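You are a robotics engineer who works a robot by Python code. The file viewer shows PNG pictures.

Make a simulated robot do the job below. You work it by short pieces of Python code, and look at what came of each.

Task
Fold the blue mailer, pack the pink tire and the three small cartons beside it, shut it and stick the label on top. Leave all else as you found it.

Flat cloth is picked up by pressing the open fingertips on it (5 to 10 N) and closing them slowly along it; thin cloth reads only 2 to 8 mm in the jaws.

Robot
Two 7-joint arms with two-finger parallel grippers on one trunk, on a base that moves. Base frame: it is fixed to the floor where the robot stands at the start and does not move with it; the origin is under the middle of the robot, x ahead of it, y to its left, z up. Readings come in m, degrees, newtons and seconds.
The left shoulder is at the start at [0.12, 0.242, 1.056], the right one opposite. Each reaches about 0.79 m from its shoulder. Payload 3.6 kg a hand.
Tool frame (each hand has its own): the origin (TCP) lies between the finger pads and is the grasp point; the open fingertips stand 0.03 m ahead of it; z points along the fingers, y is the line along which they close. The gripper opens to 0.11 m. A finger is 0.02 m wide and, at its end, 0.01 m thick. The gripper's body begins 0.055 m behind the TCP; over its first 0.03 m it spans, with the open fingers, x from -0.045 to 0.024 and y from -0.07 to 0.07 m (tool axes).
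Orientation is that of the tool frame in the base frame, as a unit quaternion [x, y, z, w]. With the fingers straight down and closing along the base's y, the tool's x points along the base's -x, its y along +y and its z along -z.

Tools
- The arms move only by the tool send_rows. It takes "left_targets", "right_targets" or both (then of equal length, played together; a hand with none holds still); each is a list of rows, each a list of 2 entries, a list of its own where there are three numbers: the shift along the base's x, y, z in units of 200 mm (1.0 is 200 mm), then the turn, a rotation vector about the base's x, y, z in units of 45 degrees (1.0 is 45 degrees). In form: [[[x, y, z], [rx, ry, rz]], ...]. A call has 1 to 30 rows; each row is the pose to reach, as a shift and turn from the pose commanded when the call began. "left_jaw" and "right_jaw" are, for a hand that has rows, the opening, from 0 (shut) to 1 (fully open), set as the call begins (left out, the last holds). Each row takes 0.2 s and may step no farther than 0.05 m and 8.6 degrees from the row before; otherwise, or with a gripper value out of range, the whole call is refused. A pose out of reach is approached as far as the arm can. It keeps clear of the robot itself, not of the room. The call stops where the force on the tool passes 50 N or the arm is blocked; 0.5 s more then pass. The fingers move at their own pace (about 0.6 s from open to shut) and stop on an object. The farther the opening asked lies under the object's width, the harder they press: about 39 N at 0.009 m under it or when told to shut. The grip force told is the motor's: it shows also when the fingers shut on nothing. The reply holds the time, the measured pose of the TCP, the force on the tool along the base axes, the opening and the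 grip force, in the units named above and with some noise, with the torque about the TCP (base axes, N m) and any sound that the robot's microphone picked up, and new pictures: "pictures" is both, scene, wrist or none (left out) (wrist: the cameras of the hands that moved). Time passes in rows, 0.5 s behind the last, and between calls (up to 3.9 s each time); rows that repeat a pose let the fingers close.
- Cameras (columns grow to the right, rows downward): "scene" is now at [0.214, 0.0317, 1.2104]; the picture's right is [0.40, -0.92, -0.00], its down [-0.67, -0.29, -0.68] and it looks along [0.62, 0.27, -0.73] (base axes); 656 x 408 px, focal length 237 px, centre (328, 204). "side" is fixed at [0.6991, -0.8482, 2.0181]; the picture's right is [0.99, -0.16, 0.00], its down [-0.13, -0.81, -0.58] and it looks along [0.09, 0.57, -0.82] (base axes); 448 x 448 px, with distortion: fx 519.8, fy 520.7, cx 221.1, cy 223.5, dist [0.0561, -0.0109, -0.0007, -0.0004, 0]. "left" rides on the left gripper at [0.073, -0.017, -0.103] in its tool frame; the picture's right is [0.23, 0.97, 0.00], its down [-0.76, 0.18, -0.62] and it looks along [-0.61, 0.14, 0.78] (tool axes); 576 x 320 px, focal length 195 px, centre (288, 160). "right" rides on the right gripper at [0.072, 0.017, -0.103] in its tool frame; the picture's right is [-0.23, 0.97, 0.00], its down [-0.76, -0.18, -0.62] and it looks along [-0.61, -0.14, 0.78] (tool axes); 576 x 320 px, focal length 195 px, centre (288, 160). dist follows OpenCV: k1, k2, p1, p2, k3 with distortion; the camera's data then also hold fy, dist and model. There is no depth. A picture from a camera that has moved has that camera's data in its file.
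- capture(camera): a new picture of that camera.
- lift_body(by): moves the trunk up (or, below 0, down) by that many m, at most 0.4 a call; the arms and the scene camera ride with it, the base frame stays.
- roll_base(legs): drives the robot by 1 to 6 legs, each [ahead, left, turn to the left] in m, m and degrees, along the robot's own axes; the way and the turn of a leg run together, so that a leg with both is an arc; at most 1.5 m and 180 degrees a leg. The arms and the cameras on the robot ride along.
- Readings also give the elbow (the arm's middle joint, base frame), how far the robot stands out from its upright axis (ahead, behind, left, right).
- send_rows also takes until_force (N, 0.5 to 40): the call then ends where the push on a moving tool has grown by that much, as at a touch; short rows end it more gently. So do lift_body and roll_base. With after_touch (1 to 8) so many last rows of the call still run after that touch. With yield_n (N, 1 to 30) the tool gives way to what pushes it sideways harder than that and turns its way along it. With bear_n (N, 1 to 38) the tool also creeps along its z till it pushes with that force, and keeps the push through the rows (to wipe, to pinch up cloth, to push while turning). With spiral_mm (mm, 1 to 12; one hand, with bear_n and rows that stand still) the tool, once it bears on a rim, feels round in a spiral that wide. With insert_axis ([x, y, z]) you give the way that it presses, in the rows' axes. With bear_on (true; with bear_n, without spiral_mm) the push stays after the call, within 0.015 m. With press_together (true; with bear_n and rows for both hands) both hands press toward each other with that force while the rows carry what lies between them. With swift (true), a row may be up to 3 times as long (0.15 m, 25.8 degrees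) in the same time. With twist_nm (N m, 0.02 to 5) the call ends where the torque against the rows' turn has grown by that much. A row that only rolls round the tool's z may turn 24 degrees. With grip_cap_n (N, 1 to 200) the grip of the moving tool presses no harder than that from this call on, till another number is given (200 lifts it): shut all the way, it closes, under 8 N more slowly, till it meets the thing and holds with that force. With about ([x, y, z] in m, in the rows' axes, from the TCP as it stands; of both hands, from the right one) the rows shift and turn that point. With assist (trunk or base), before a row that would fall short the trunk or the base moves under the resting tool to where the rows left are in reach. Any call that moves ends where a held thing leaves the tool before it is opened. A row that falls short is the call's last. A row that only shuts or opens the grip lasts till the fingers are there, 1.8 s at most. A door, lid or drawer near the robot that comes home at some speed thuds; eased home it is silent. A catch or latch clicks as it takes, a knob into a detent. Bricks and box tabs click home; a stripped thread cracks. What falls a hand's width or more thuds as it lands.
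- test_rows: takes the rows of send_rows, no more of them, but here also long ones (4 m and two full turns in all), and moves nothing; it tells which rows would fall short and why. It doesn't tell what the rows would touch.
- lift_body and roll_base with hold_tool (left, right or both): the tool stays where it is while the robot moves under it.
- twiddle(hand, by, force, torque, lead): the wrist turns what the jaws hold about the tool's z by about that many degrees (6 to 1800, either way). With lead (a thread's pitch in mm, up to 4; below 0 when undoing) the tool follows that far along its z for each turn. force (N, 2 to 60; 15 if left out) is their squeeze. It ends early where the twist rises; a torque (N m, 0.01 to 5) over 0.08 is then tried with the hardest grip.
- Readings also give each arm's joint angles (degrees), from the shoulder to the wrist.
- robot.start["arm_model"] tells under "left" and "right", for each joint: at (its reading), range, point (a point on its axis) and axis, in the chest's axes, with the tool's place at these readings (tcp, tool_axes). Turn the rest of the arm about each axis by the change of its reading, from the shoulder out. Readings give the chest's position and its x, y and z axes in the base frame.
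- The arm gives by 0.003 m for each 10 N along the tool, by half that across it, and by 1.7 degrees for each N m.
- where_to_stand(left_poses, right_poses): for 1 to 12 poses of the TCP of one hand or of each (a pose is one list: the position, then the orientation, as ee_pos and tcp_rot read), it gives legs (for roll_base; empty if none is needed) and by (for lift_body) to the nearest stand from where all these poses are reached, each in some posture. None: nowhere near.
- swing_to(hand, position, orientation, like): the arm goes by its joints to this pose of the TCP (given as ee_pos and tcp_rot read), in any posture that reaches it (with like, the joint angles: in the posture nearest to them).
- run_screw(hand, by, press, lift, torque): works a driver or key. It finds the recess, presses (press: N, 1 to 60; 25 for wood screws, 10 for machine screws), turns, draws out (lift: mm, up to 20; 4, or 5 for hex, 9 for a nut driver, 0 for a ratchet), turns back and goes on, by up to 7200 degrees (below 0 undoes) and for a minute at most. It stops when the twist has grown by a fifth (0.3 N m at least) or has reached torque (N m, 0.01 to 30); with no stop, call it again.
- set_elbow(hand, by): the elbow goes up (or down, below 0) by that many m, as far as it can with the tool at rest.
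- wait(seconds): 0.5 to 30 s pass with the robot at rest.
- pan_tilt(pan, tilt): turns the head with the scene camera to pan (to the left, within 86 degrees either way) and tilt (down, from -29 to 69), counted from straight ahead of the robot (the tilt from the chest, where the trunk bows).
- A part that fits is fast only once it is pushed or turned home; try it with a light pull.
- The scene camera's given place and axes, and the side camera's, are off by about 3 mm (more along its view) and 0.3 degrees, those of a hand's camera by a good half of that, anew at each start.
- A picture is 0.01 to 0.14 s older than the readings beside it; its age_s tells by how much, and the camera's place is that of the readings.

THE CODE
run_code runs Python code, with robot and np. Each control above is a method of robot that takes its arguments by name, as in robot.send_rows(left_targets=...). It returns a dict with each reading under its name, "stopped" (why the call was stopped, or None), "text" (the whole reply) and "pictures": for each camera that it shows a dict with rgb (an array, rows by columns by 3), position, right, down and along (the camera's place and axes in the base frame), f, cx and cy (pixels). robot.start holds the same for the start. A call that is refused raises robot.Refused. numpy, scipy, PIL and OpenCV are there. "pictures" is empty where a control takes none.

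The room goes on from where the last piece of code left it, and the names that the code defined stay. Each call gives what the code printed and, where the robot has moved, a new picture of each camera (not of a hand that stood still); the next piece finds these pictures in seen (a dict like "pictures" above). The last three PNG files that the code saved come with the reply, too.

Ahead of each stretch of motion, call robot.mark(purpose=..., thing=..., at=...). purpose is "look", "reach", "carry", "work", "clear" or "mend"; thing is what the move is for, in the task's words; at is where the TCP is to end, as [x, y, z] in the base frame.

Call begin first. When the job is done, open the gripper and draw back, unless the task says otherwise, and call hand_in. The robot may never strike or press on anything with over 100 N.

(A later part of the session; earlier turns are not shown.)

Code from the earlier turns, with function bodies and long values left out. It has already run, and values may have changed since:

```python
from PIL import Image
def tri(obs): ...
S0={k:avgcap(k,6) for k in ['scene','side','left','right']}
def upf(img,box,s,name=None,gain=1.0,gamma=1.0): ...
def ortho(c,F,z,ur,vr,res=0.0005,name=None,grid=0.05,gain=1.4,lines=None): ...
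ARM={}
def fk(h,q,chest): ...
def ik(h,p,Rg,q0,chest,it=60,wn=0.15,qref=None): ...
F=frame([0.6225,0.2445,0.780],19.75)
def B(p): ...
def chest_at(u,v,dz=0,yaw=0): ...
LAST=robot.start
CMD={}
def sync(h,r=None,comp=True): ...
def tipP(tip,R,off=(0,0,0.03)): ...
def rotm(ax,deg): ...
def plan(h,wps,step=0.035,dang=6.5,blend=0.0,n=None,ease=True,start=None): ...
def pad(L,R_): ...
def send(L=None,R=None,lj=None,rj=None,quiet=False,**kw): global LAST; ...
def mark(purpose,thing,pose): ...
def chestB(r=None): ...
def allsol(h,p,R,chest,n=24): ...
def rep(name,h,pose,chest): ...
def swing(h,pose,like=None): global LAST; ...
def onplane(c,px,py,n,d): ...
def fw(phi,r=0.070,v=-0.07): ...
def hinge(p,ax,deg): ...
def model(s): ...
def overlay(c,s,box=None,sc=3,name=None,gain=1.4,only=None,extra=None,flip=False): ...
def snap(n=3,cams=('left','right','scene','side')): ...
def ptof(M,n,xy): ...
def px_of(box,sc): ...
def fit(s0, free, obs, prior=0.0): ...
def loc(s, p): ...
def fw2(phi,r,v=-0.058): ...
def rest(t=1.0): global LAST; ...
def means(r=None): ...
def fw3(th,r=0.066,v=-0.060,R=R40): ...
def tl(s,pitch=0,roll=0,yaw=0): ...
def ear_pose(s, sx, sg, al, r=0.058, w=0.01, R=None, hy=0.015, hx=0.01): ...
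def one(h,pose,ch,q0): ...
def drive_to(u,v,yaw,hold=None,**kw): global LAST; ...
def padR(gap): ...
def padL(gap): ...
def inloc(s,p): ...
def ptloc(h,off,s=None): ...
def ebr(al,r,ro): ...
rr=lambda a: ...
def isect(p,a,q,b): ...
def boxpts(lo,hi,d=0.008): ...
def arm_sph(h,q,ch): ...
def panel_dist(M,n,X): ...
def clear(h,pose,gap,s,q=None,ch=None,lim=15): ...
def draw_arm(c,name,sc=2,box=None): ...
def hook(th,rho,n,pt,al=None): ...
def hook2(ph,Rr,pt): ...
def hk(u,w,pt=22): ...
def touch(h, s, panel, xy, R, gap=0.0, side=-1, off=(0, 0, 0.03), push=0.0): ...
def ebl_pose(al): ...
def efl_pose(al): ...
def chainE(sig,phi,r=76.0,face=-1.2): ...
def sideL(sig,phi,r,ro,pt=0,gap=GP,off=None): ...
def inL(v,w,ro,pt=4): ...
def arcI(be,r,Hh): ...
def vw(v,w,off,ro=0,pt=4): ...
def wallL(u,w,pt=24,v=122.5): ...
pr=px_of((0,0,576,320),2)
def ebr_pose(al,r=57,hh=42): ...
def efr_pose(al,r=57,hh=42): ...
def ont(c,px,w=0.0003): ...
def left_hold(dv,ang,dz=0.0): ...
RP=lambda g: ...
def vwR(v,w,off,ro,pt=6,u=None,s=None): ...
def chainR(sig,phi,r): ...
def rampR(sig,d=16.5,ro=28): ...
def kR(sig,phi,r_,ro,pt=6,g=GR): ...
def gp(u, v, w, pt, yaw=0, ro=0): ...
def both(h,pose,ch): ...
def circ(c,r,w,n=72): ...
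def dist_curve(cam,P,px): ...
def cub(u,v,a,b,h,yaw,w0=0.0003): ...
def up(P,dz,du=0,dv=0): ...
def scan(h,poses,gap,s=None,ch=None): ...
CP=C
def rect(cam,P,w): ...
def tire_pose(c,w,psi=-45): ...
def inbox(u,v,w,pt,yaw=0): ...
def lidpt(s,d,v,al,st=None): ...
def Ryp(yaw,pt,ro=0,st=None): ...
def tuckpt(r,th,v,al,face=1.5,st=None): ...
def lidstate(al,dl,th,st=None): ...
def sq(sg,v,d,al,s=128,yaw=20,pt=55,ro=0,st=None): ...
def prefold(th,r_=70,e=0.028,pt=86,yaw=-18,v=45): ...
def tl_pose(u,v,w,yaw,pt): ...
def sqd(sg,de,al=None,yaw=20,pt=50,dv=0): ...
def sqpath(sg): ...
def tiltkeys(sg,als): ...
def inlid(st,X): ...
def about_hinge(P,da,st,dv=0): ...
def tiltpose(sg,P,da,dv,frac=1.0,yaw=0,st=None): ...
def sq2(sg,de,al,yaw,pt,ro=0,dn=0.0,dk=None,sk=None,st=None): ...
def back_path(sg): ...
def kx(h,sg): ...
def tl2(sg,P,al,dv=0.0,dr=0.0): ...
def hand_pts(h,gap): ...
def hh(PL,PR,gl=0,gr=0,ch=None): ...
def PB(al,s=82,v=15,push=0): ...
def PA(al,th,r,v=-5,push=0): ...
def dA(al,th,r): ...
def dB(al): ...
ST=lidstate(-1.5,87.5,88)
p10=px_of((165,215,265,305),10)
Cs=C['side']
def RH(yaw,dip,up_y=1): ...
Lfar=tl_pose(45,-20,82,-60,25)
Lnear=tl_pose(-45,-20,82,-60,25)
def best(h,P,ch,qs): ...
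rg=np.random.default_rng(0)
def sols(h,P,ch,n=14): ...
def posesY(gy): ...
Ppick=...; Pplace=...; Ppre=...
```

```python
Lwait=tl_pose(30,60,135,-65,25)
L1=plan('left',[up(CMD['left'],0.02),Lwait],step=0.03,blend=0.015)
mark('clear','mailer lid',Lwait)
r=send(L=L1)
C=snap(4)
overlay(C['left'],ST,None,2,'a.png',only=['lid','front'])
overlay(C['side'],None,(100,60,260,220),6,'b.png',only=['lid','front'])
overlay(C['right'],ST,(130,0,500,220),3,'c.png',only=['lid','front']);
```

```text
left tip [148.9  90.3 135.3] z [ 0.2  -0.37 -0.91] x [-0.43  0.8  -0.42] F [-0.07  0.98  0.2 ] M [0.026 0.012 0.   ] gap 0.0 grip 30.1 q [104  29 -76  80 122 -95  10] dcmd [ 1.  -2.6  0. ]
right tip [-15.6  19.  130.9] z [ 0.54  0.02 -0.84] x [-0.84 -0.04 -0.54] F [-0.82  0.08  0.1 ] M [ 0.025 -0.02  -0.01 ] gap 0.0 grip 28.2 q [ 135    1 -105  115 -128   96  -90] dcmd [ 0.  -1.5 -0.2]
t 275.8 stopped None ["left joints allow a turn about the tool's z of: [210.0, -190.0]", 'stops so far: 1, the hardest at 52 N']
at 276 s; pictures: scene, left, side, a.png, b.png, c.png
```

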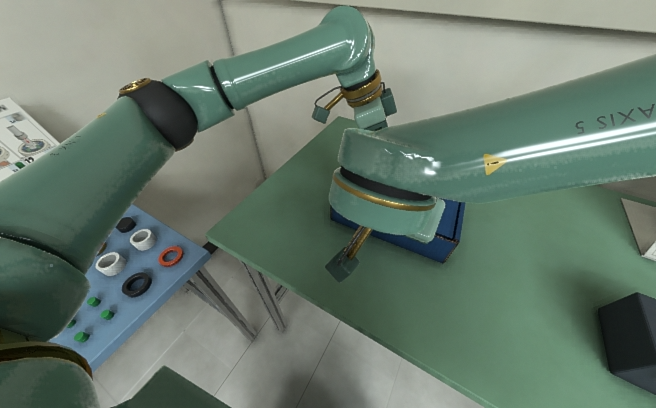

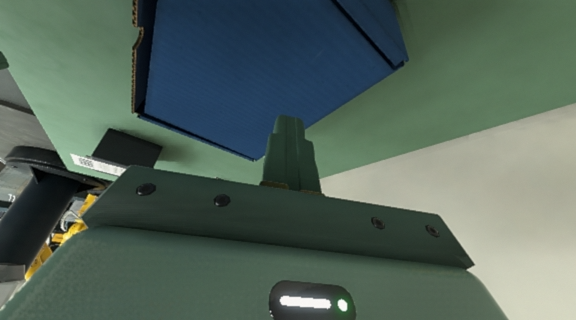

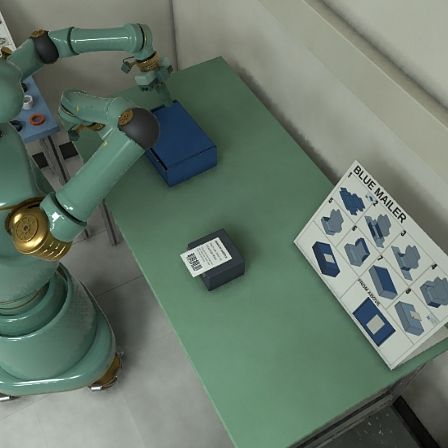

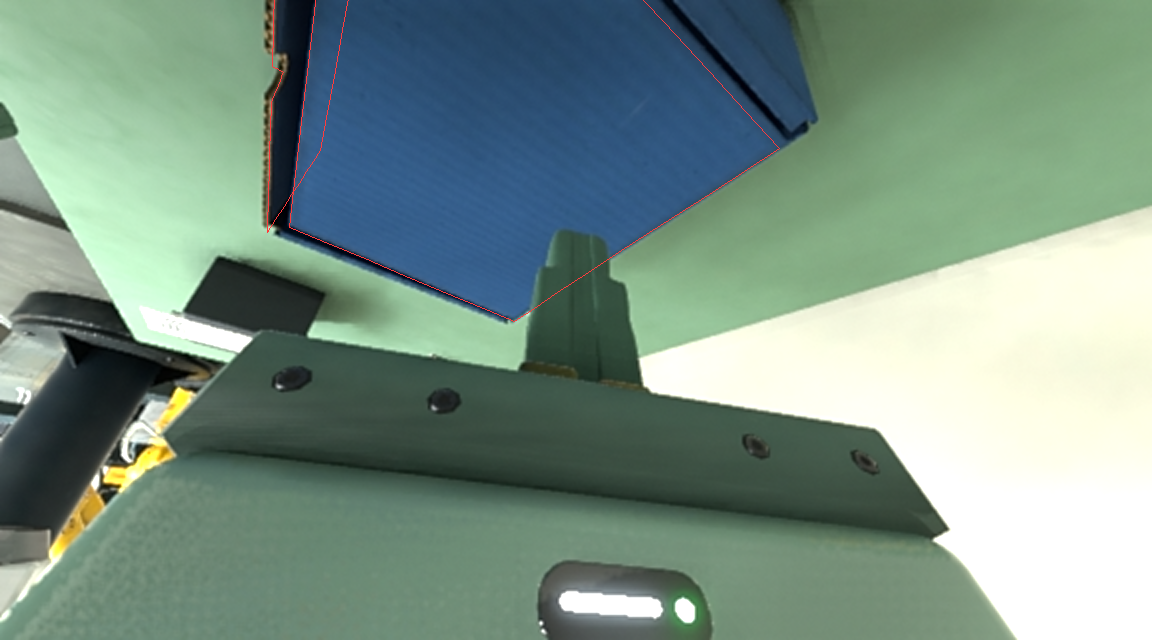

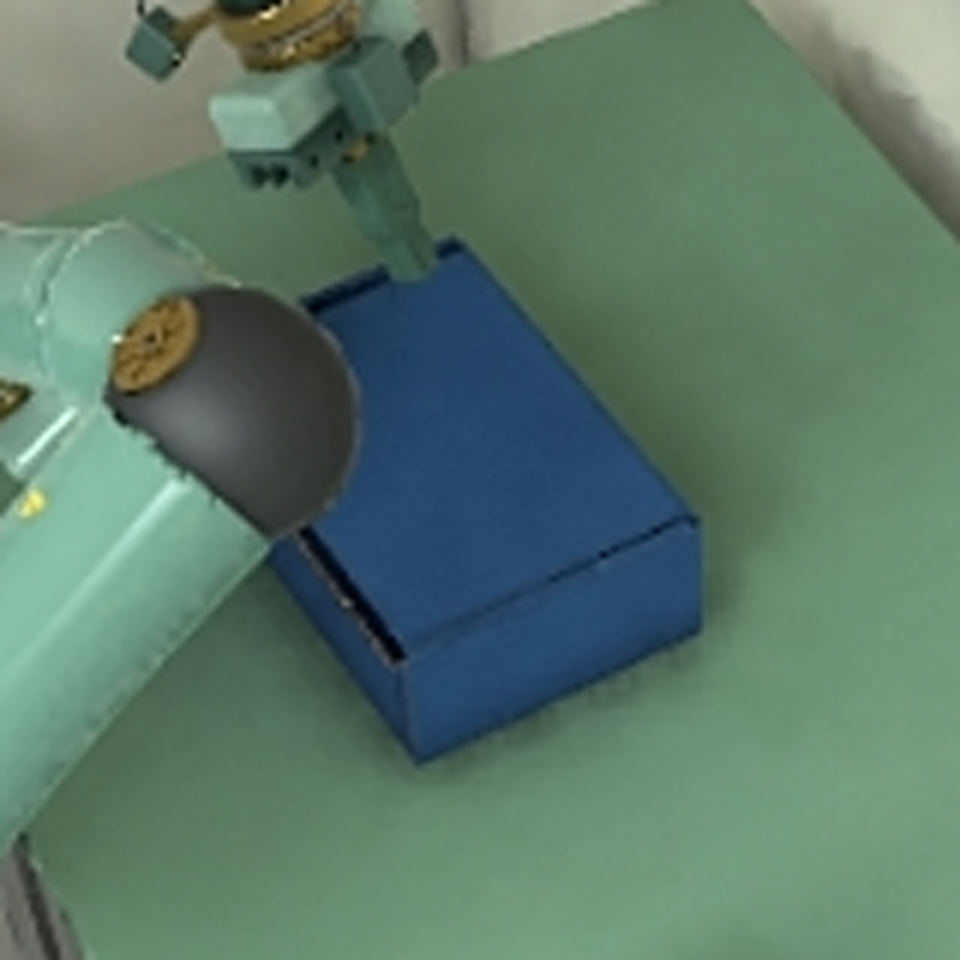

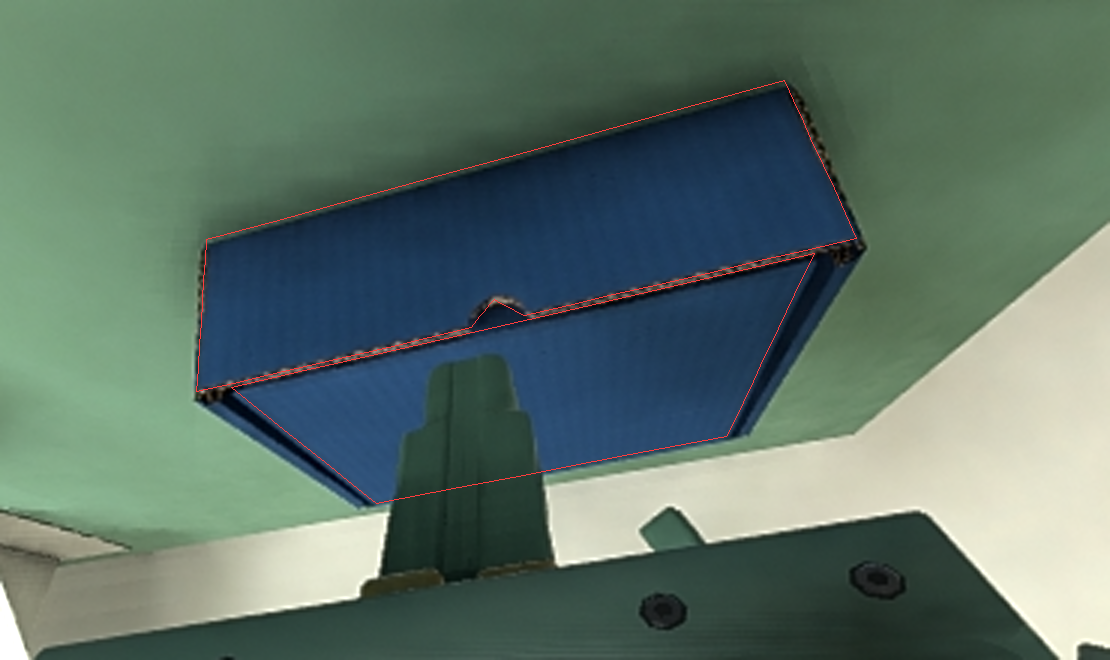

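```python
p,res=tri([(S0['scene'],158.5,245.5),(C['scene'],210.5,251)]); print(B(p),res); hb=B(p)[2]
for px in [(98,353),(124,302)]: print(ont(S0['scene'],px,hb))
print(ont(C['scene'],(90,369),hb))
print(robot.start['stands out'] if 'stands out' in robot.start else None)
Ppre,Ppick,Pplace=posesY(12)
for t in np.linspace(0,1,5):
    c=chest_at(-0.481+t*(-0.615+0.481),-0.074+t*0.094,0,6.9-t*20.9); print(one('left',Lwait,c,LAST['left_joint angles']))
```

```text
[-0.14820824  0.39877243 -0.09102576] [array([-1.3 , -0.25]), array([1.03, 0.6 ])]
[-0.38684908  0.37892211 -0.09102576]
[-0.29224346  0.39117347 -0.09102576]
[-0.43181013  0.39481937 -0.09102576]
[0.489, 0.304, 0.611, 0.367]
j5:44
j5:46
j5:47
j5:49
j5:52
at 276 s; pictures: none, as the robot has not moved
```

```python
Ppre,Ppick,Pplace=posesY(15)
c=chest_at(-0.62,-0.005,0,-14); print([(int(m),np.round(q).astype(int).tolist()) for m,q in [best('right',P,c,[[90,55,-105,110,-30,-50,-135]]) for P in (Ppre,Ppick,Pplace)]],[one('left',P,c,LAST['left_joint angles']) for P in (Lfar,Lnear)])
mark('reach','label',Ppre)
drive_to(-0.62,-0.005,-14,hold='left')
C=snap(4)
Image.fromarray(upf(C['scene']['rgb'],(0,0,656,408),2,None,1.2)).save('a.png')
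```

```text
[(33, [61, 75, -73, 111, -80, -23, -108]), (41, [72, 65, -81, 102, -73, -21, -114]), (18, [103, -4, -115, 77, 7, -58, -139])] ['j2:43', 'j5:59']
leg [ -0.144   0.061 -20.95 ] stand [-0.619 -0.008] -13.8
left tip [148.6  88.3 135.8] z [ 0.2  -0.37 -0.91] x [-0.43  0.8  -0.42] F [-0.29 -0.21  0.2 ] M [ 0.006 -0.013  0.01 ] gap 0.0 grip 31.1 q [104  37 -72  57 121 -98   1] dcmd [0. 0. 0.]
right tip [-152.2  -85.7  131. ] z [ 0.51 -0.17 -0.84] x [-0.8   0.27 -0.54] F [0.13 0.06 0.1 ] M [-0.038 -0.018  0.01 ] gap 0.0 grip 27.5 q [ 135    1 -105  115 -128   96  -90] dcmd [0. 0. 0.]
t 279.6 stopped None ['stops so far: 1, the hardest at 52 N']
at 280 s; pictures: scene, right, side, a.png
```

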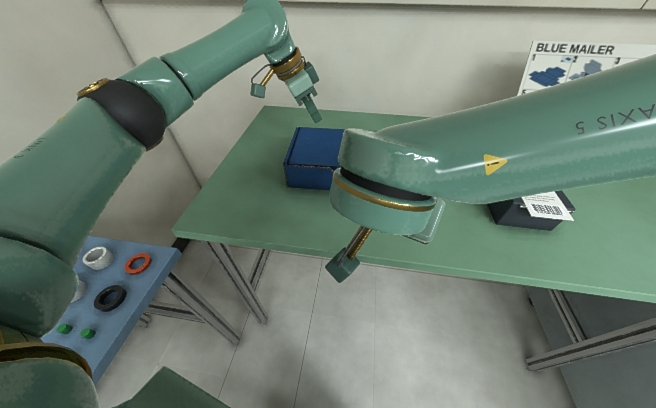

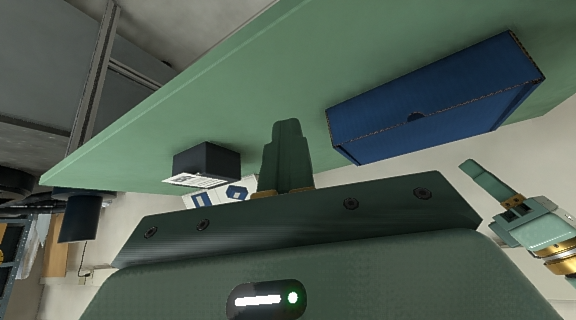

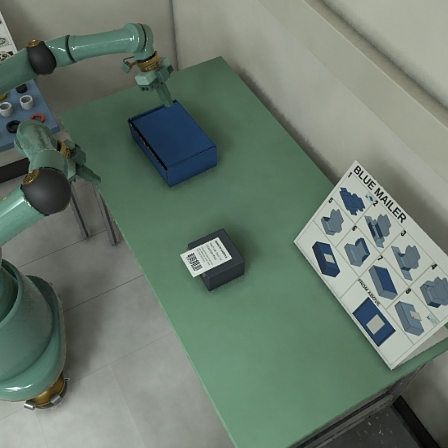

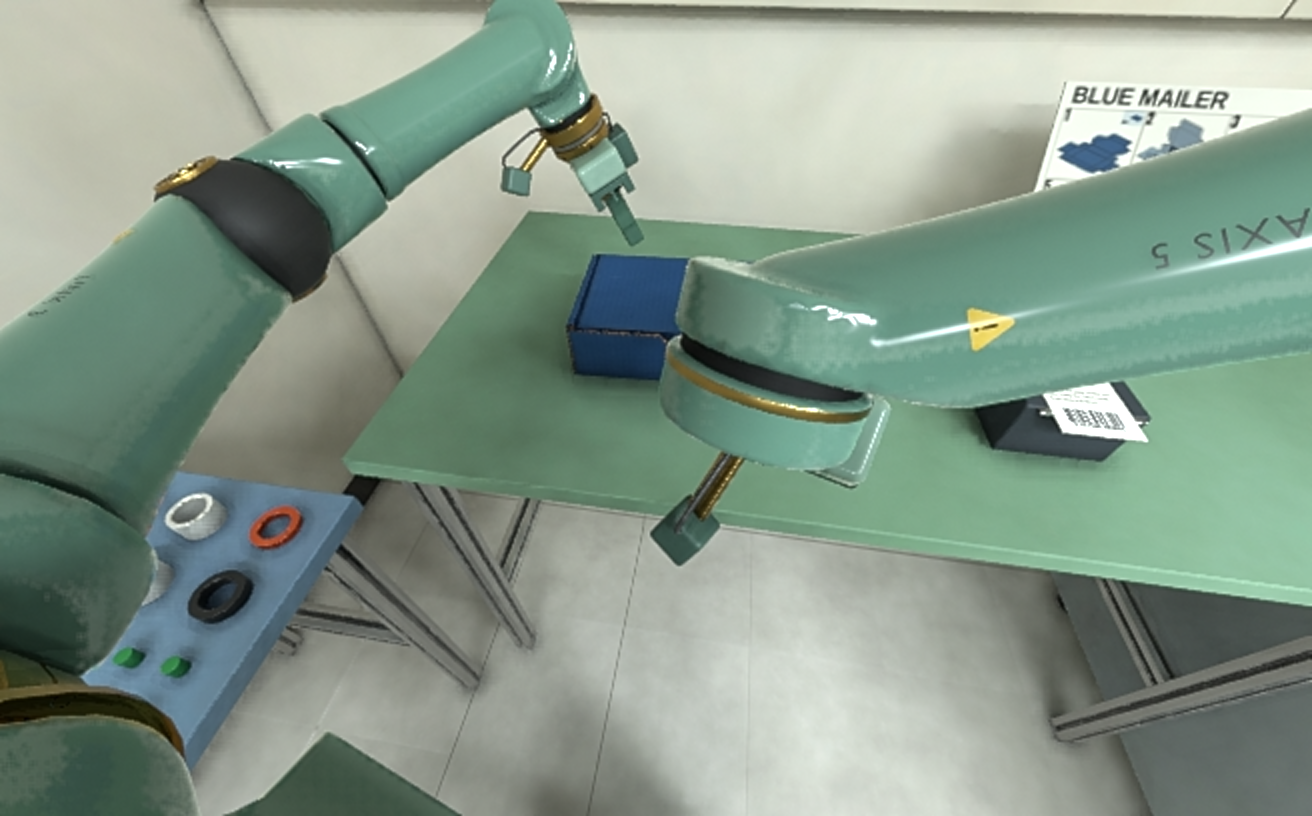

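```python
ch=chestB()
Ppre2=(Ppick[0]-0.085*Ppick[1][:,2]+np.array([0,0,0.015]),Ppick[1])
q0=np.array(LAST['right_joint angles'])
for seed in ([90,66,-105,111,-50,-30,-135],[61,75,-73,111,-80,-23,-108]):
    q1,ep,er,_=ik('right',Ppre2[0],Ppre2[1],seed,ch,wn=0.0); print(np.round(q1),ep,er)
    for t in np.linspace(0,1,9):
        q=q0+t*(q1-q0); x,R,P,A=fk('right',q,ch); X=np.vstack(list(hand_pts('right',0).values()))@R.T+x
        print('  ',np.round((x+0.03*R[:,2])*1000).astype(int),'low',round(X[:,2].min()*1000),'umax',round(X[:,0].max()*1000),'elb',np.round(P[3],2))
Image.fromarray(upf(C['scene']['rgb'],(480,170,600,250),9,None,1.0)).save('a.png')
Image.fromarray(upf(C['right']['rgb'],(150,130,260,200),9,None,1.0)).save('b.png')
```

```text
[  84.   80.  -99.  115.  -77.  -29. -104.] 1.8253379971363983e-16 7.791237070435316e-15
   [-154  -86  131] low 126 umax -139 elb [-0.29 -0.32  0.42]
   [-145  -84  111] low 105 umax -121 elb [-0.29 -0.37  0.39]
   [-136  -87   99] low 92 umax -105 elb [-0.3  -0.42  0.36]
   [-123 -101   95] low 88 umax -91 elb [-0.33 -0.47  0.32]
   [-106 -130   96] low 88 umax -80 elb [-0.36 -0.51  0.29]
   [ -90 -180   98] low 73 umax -78 elb [-0.4  -0.54  0.26]
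   [ -81 -250   99] low 54 umax -71 elb [-0.46 -0.56  0.24]
   [ -86 -338   97] low 39 umax -79 elb [-0.51 -0.58  0.24]
   [-113 -435   97] low 32 umax -109 elb [-0.57 -0.58  0.24]
[  60.   80.  -73.  115.  -80.  -24. -106.] 2.9110293291727306e-16 3.58232424921626e-14
   [-154  -86  131] low 126 umax -139 elb [-0.29 -0.32  0.42]
   [-153  -67  111] low 106 umax -128 elb [-0.28 -0.37  0.38]
   [-146  -60  105] low 99 umax -112 elb [-0.29 -0.42  0.33]
   [-131  -71  108] low 100 umax -95 elb [-0.32 -0.47  0.28]
   [-109 -106  111] low 95 umax -81 elb [-0.36 -0.51  0.24]
   [ -89 -165  110] low 71 umax -78 elb [-0.41 -0.54  0.21]
   [ -79 -246  104] low 49 umax -70 elb [-0.47 -0.56  0.2 ]
   [ -86 -340   97] low 34 umax -80 elb [-0.52 -0.57  0.2 ]
   [-113 -435   97] low 32 umax -109 elb [-0.58 -0.58  0.23]
at 280 s; pictures: a.png, b.png
```

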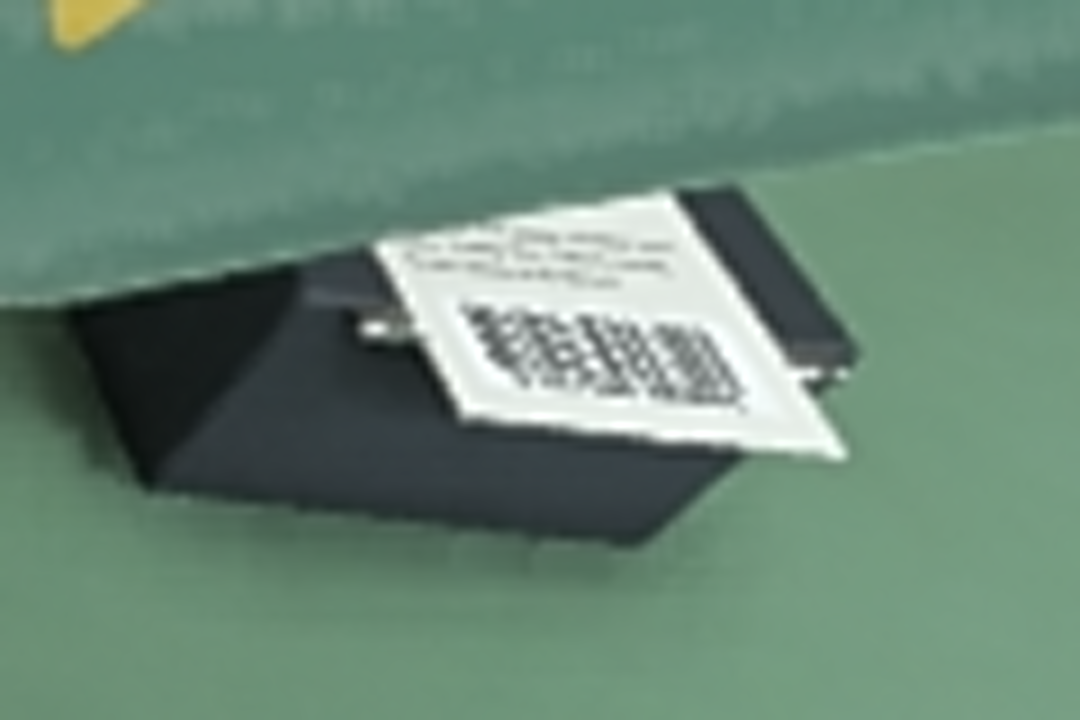

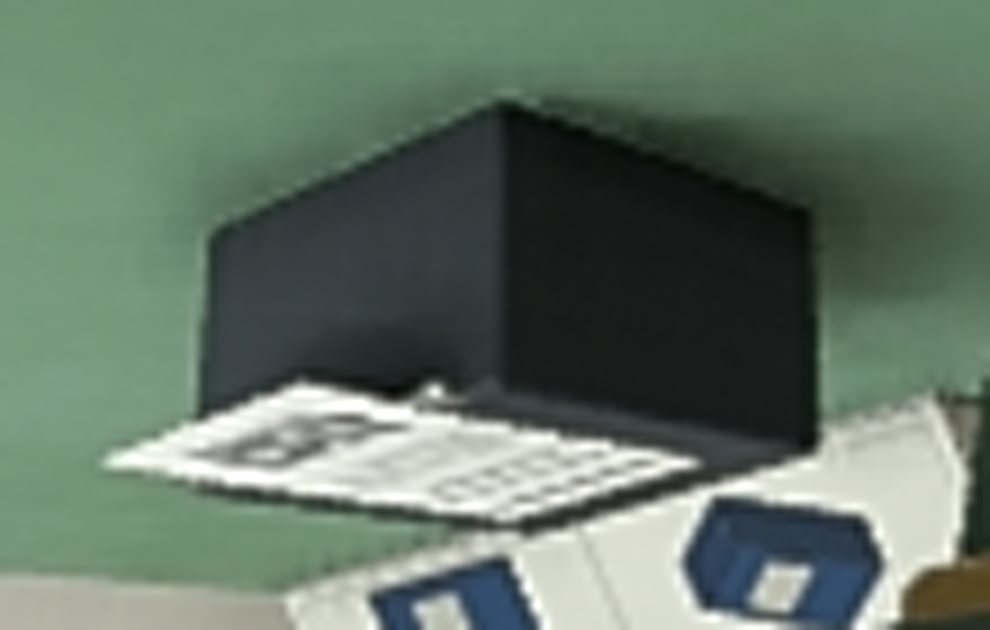

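```python
p9=px_of((480,170,600,250),9); q9=px_of((150,130,260,200),9); LB={}
for n,o in dict(NL=[(C['scene'],*p9(462,418)),(C['right'],*q9(302,381)),(Cs,*p10(148,402))],NR=[(C['scene'],*p9(848,460)),(C['right'],*q9(97,464)),(Cs,*p10(285,625))],
   FL=[(C['right'],*q9(712,462)),(Cs,*p10(531,218)),(CP['right'],*pr(333,250))],FR=[(C['right'],*q9(510,521)),(Cs,*p10(672,434)),(CP['right'],*pr(301,376))],lip=[(C['scene'],*p9(360,333)),(C['right'],*q9(432,383))]).items():
    p,res=tri(o); LB[n]=B(p); print(n,np.round(B(p)*1000,1),res)
Ppre2=(Ppick[0]-0.09*Ppick[1][:,2]+np.array([0,0,0.018]),Ppick[1])
mark('reach','label',Ppre2)
swing('right',Ppre2,like=[86,80,-101,115,-75,-29,-106])
C=snap(4)
Image.fromarray(upf(C['right']['rgb'],(0,0,576,320),2,None,1.0)).save('a.png')
Image.fromarray(upf(C['scene']['rgb'],(440,140,656,300),5,None,1.0)).save('b.png')
```

```text
NL [ -48.6 -371.8   74.7] [array([0.67, 0.48]), array([1.14, 0.2 ]), array([-0.24,  0.21])]
NR [ -47.9 -448.7   75.3] [array([1.09, 0.29]), array([ 1.31, -0.08]), array([-0.4 ,  0.26])]
FL [  66.4 -371.    77.2] [array([-0.14,  0.51]), array([-0.17,  0.28]), array([ 1.82, -0.93])]
FR [  65.9 -448.2   76.7] [array([0.55, 0.12]), array([-0.29,  0.5 ]), array([-0.16,  0.38])]
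lip [ -27.4 -358.    75.2] [array([0.46, 0.92]), array([0.93, 0.48])]
right tip [-116.8 -436.9  102.1] z [ 0.96  0.28 -0.05] x [-0.28  0.96  0.  ] F [0.07 0.19 0.2 ] M [-0.003 -0.009 -0.01 ] gap 0.0 grip 28.1 q [  81   82  -96  116  -79  -28 -102] dcmd [ 0.6 -0.2  1.2]
t 282.7 stopped None ['stops so far: 1, the hardest at 52 N']
at 283 s; pictures: scene, right, side, a.png, b.png
```

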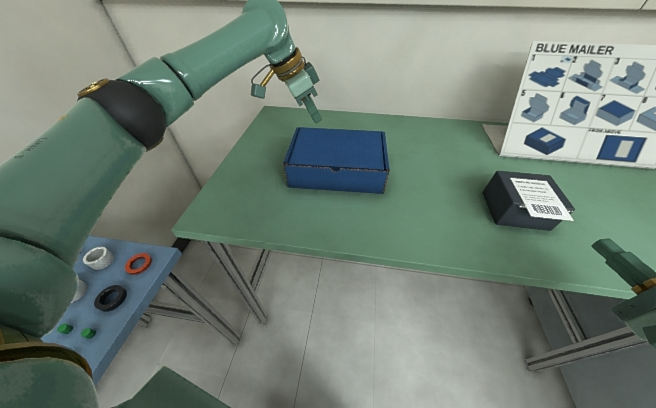

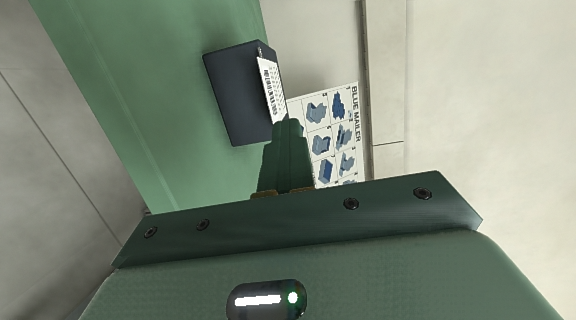

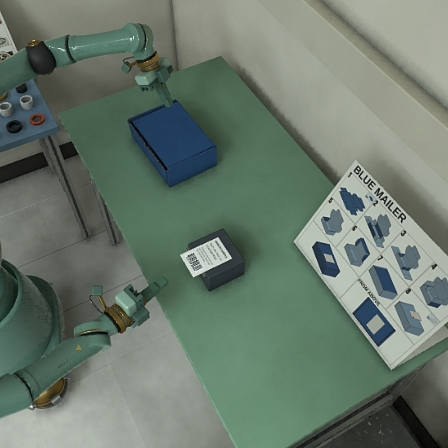

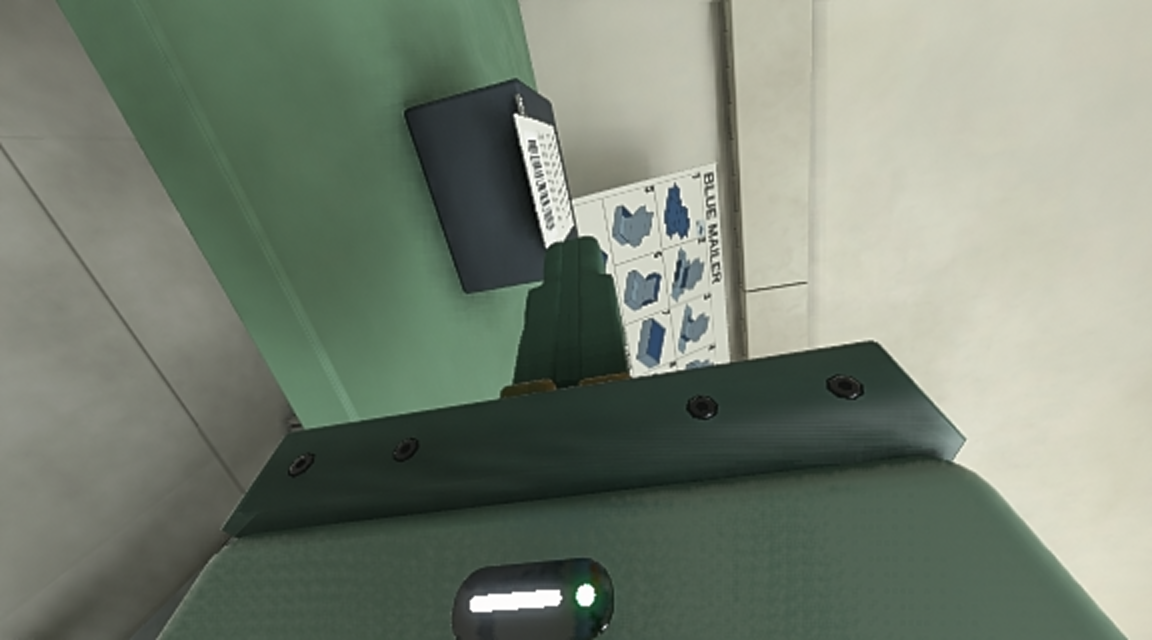

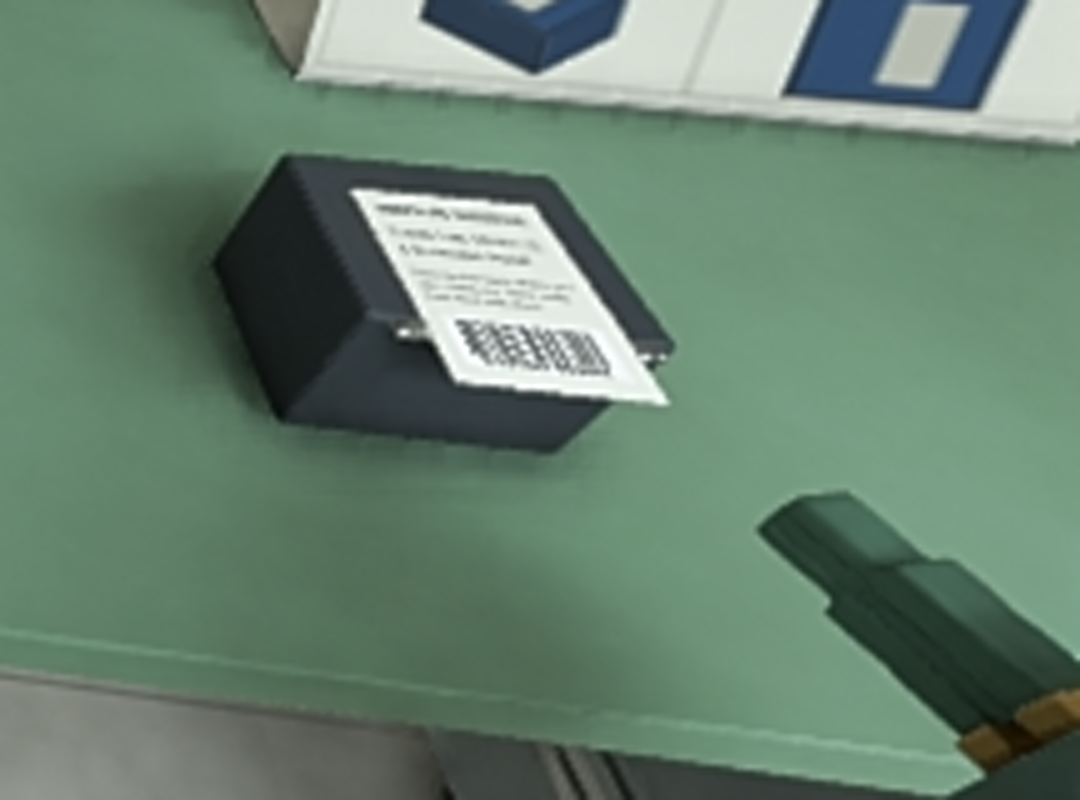

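```python
C=snap(8); CL=C
Image.fromarray(upf(C['right']['rgb'],(230,25,320,135),9,None,1.0)).save('a.png')
lab=[LB[k] for k in ('NL','FL','FR','NR','NL')]
overlay(C['right'],None,(230,25,320,135),9,'b.png',gain=1.0,extra=[lab,[[-0.027,-0.36,0.076],[-0.027,-0.46,0.076]],[[-0.0135,-0.352,0.077],[-0.0135,-0.467,0.077]]])
ortho(C['side'],F,0.0765,(-0.07,0.11),(-0.49,-0.33),res=0.0002,name='c.png',grid=0.01,gain=1.2);
```

```text
at 283 s; pictures: a.png, b.png, c.png
```

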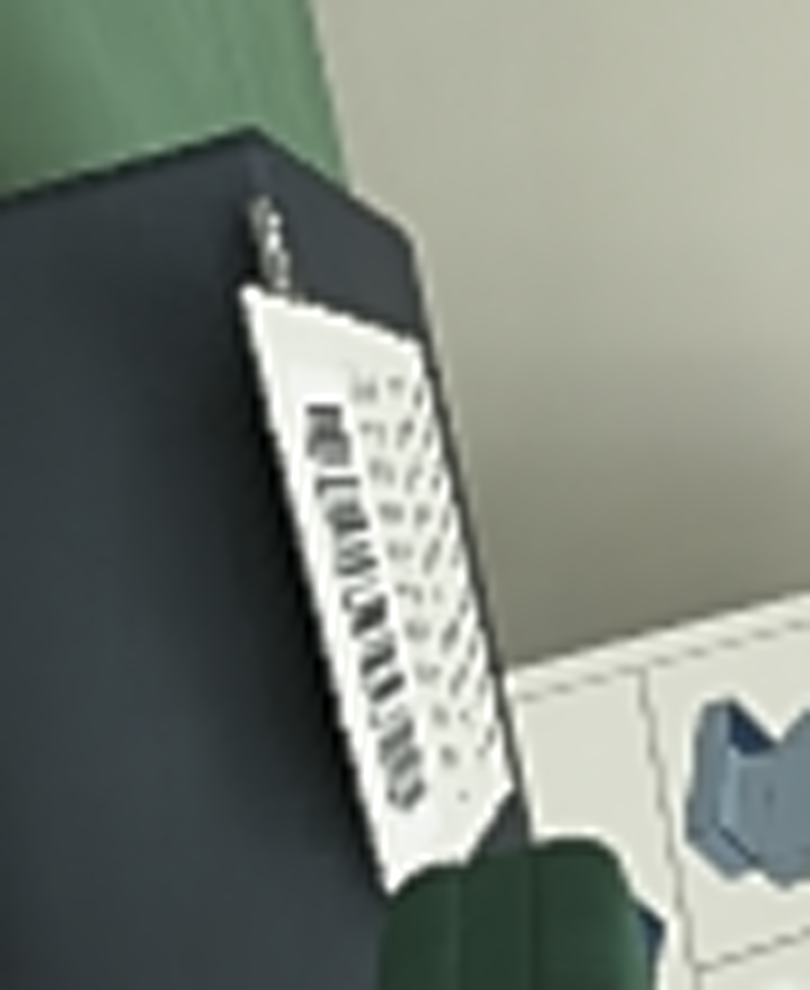

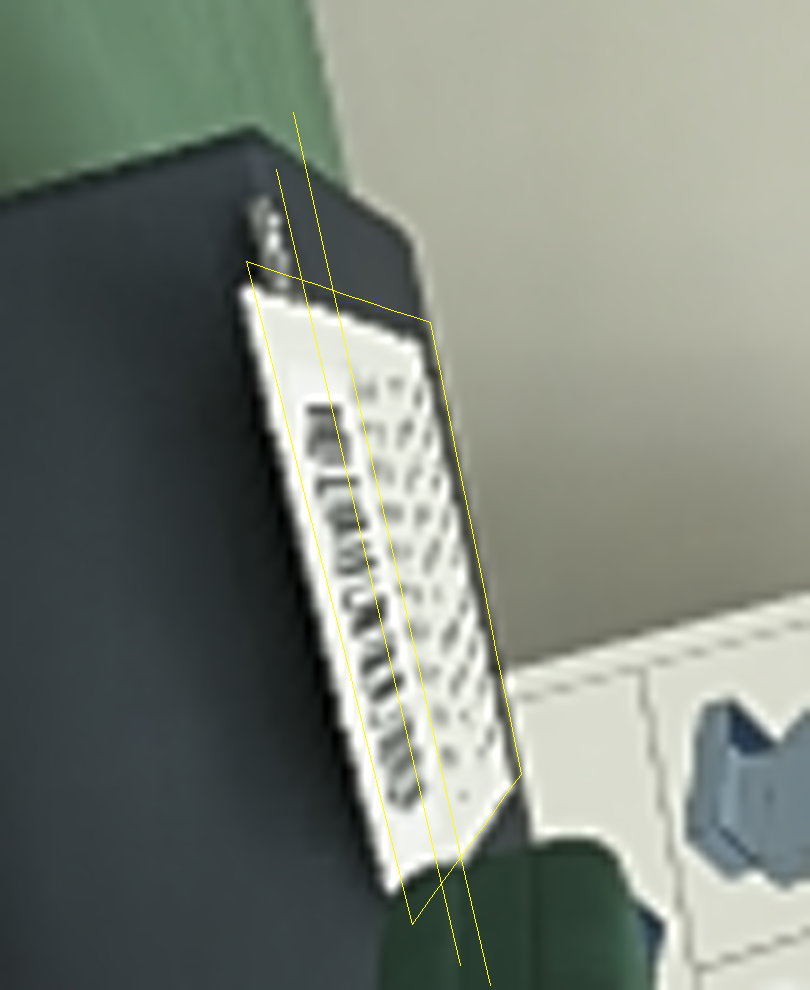

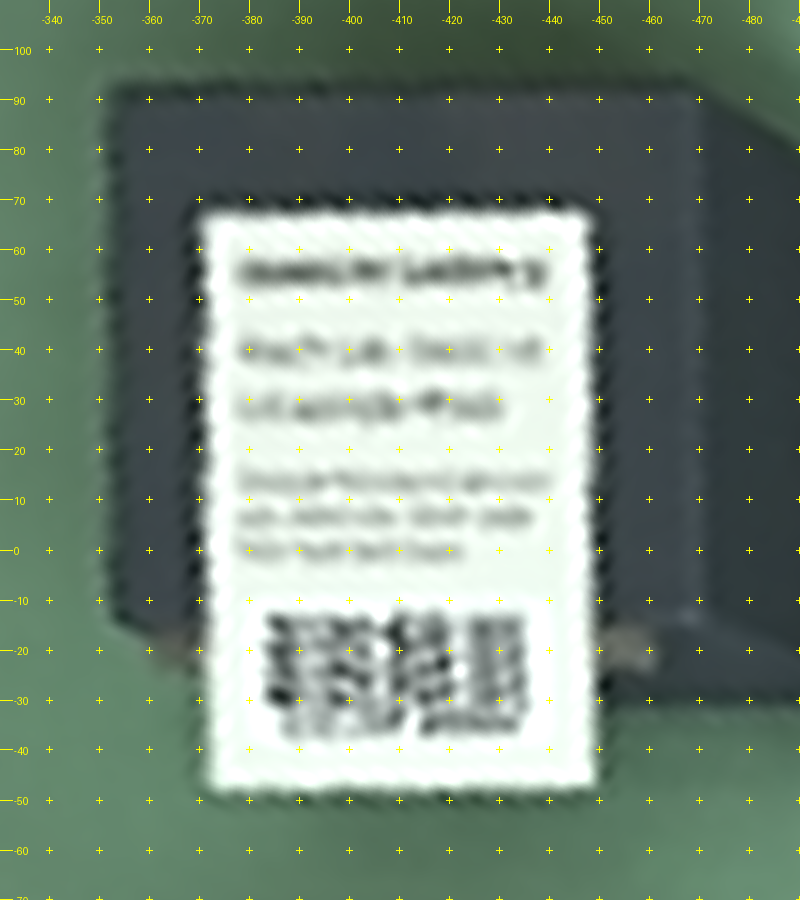

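```python
sync('right',comp=False)
Ppick=tipP([-0.032,-0.4105,0.0755],RH(15.3,3))
wp=[(Ppick[0]-0.04*Ppick[1][:,2],Ppick[1]),Ppick]
R1=plan('right',wp,step=0.018,blend=0.015); print(len(R1)); scan('right',R1,0.026)
mark('reach','label',Ppick)
r=send(R=R1,rj=0.026)
C=snap(4)
Image.fromarray(upf(C['right']['rgb'],(200,0,400,200),5,None,1.0)).save('a.png')
Image.fromarray(upf(C['scene']['rgb'],(470,160,630,280),6,None,1.0)).save('b.png')
ortho(C['side'],F,0.0765,(-0.09,0.11),(-0.49,-0.33),res=0.00025,name='c.png',grid=0.01,gain=1.2);
```

```text
7
right 3 [ -69 -421   79] j4:35 0.0 {'body-table': 13}
right 4 [ -54 -416   77] j4:38 0.0 {'body-table': 11}
right 5 [ -38 -412   76] j4:40 0.0 {'body-table': 10}
right 6 [ -32 -410   76] j4:41 0.0 {'body-table': 10}
left tip [148.5  89.3 135.5] z [ 0.2  -0.37 -0.91] x [-0.43  0.8  -0.42] F [0.49 0.46 0.4 ] M [-0.007 -0.019 -0.03 ] gap 0.0 grip 30.0 q [104  37 -72  58 121 -98   1] dcmd [-0.1  0.9 -0.3]
right tip [ -32.9 -410.3   74.6] z [ 0.96  0.26 -0.06] x [-0.26  0.96 -0.  ] F [-0.49 -0.46  0.7 ] M [-0.016 -0.015 -0.02 ] gap 26.3 grip 0.0 q [  83   65  -96  103  -66  -28 -113] dcmd [-0.9  0.2 -0.8]
t 284.6 stopped None ["right joints allow a turn about the tool's z of: [360.0, -80.0]", 'stops so far: 1, the hardest at 52 N']
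at 285 s; pictures: scene, right, side, a.png, b.png, c.png
```

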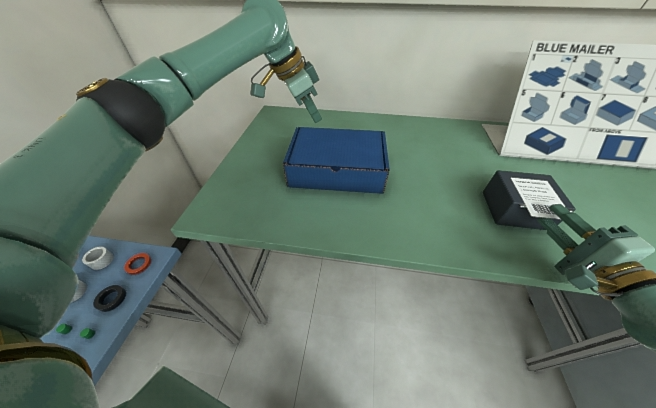

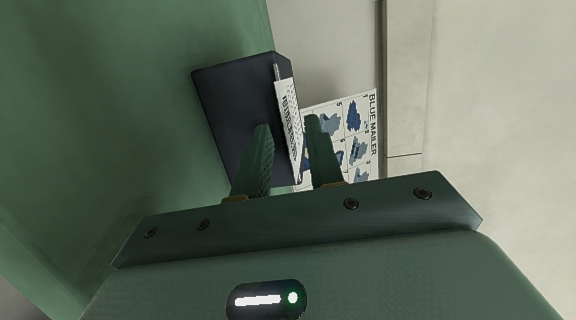

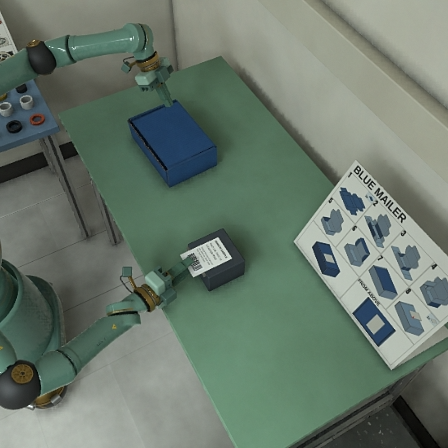

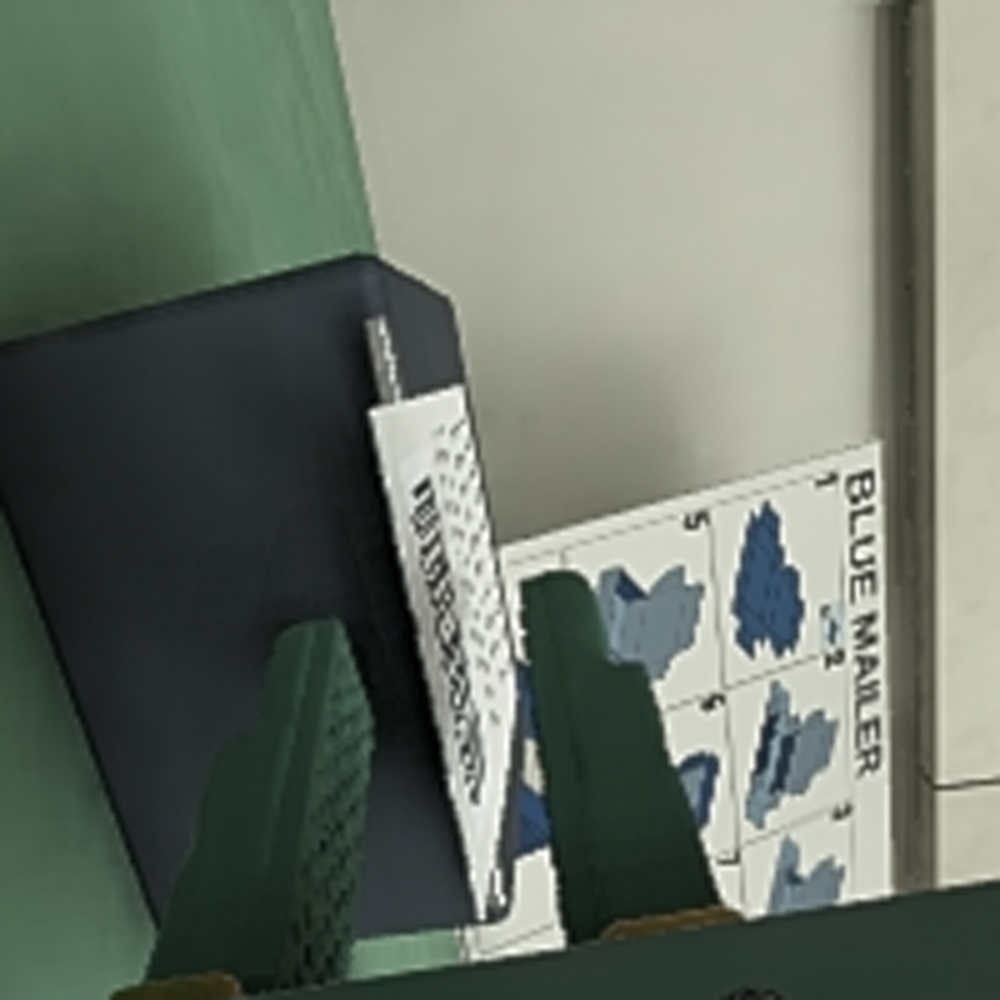

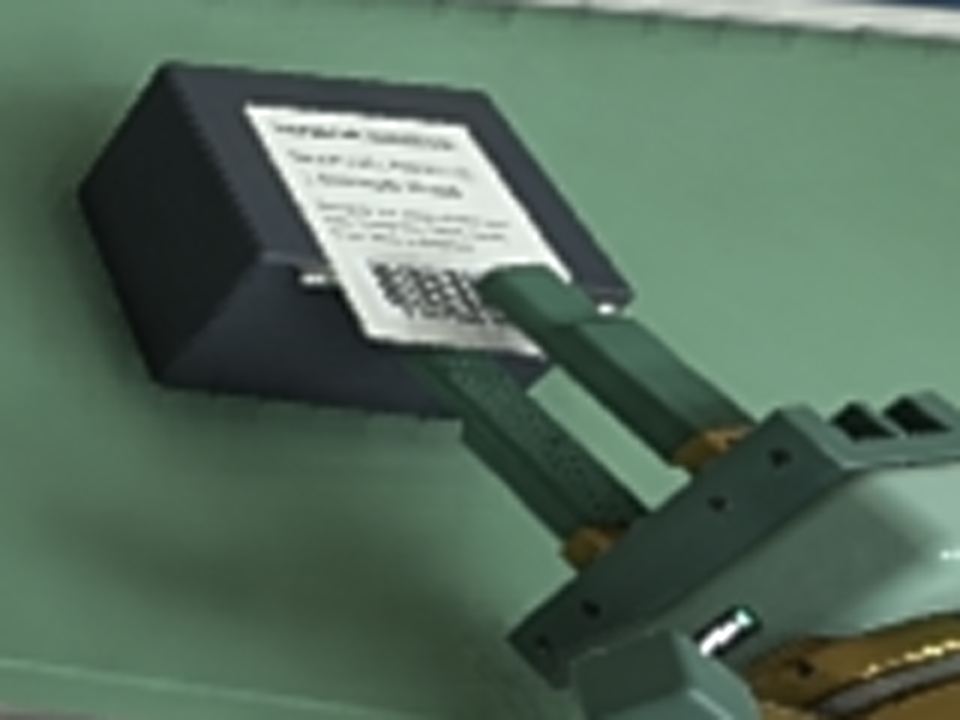

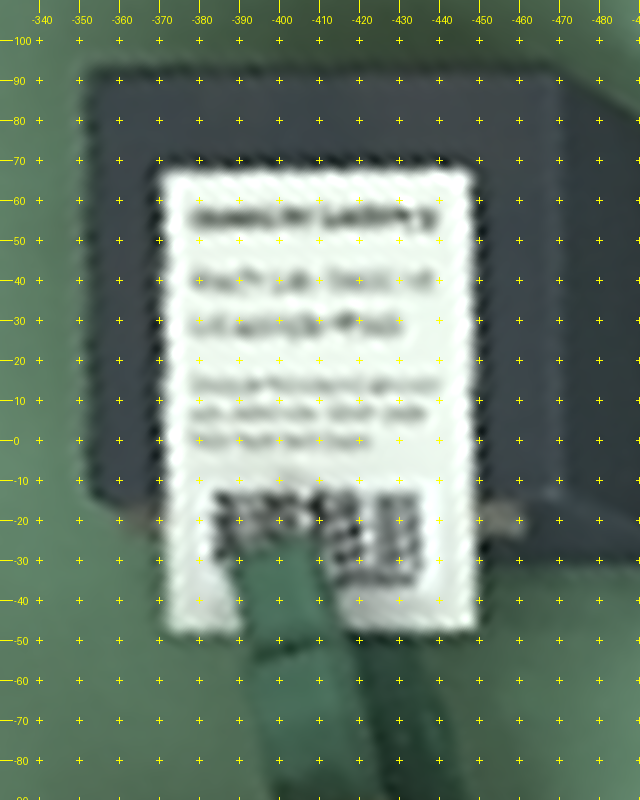

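```python
mark('reach','label',Ppick)
r=send(R=[CMD['right']],rj=0.0)
C=snap(3)
Image.fromarray(upf(C['right']['rgb'],(200,0,400,200),5,None,1.0)).save('a.png')
Image.fromarray(upf(C['scene']['rgb'],(470,160,630,280),6,None,1.0)).save('b.png')
```

```text
left tip [148.6  89.2 135.1] z [ 0.2  -0.37 -0.91] x [-0.43  0.8  -0.42] F [-0.17  0.7   0.7 ] M [0.016 0.015 0.01 ] gap 0.0 grip 30.3 q [104  37 -72  58 121 -98   1] dcmd [-0.   0.9 -0.7]
right tip [ -32.6 -408.9   76.2] z [ 0.96  0.26 -0.05] x [-0.26  0.96  0.  ] F [ 1.35 -0.38  1.1 ] M [ 0.278 -0.142 -0.01 ] gap 0.2 grip 39.5 q [  83   65  -96  103  -66  -28 -113] dcmd [-0.6  1.6  0.7]
t 285.3 stopped None ["right joints allow a turn about the tool's z of: [360.0, -80.0]", 'stops so far: 1, the hardest at 52 N']
at 285 s; pictures: scene, right, side, a.png, b.png
```

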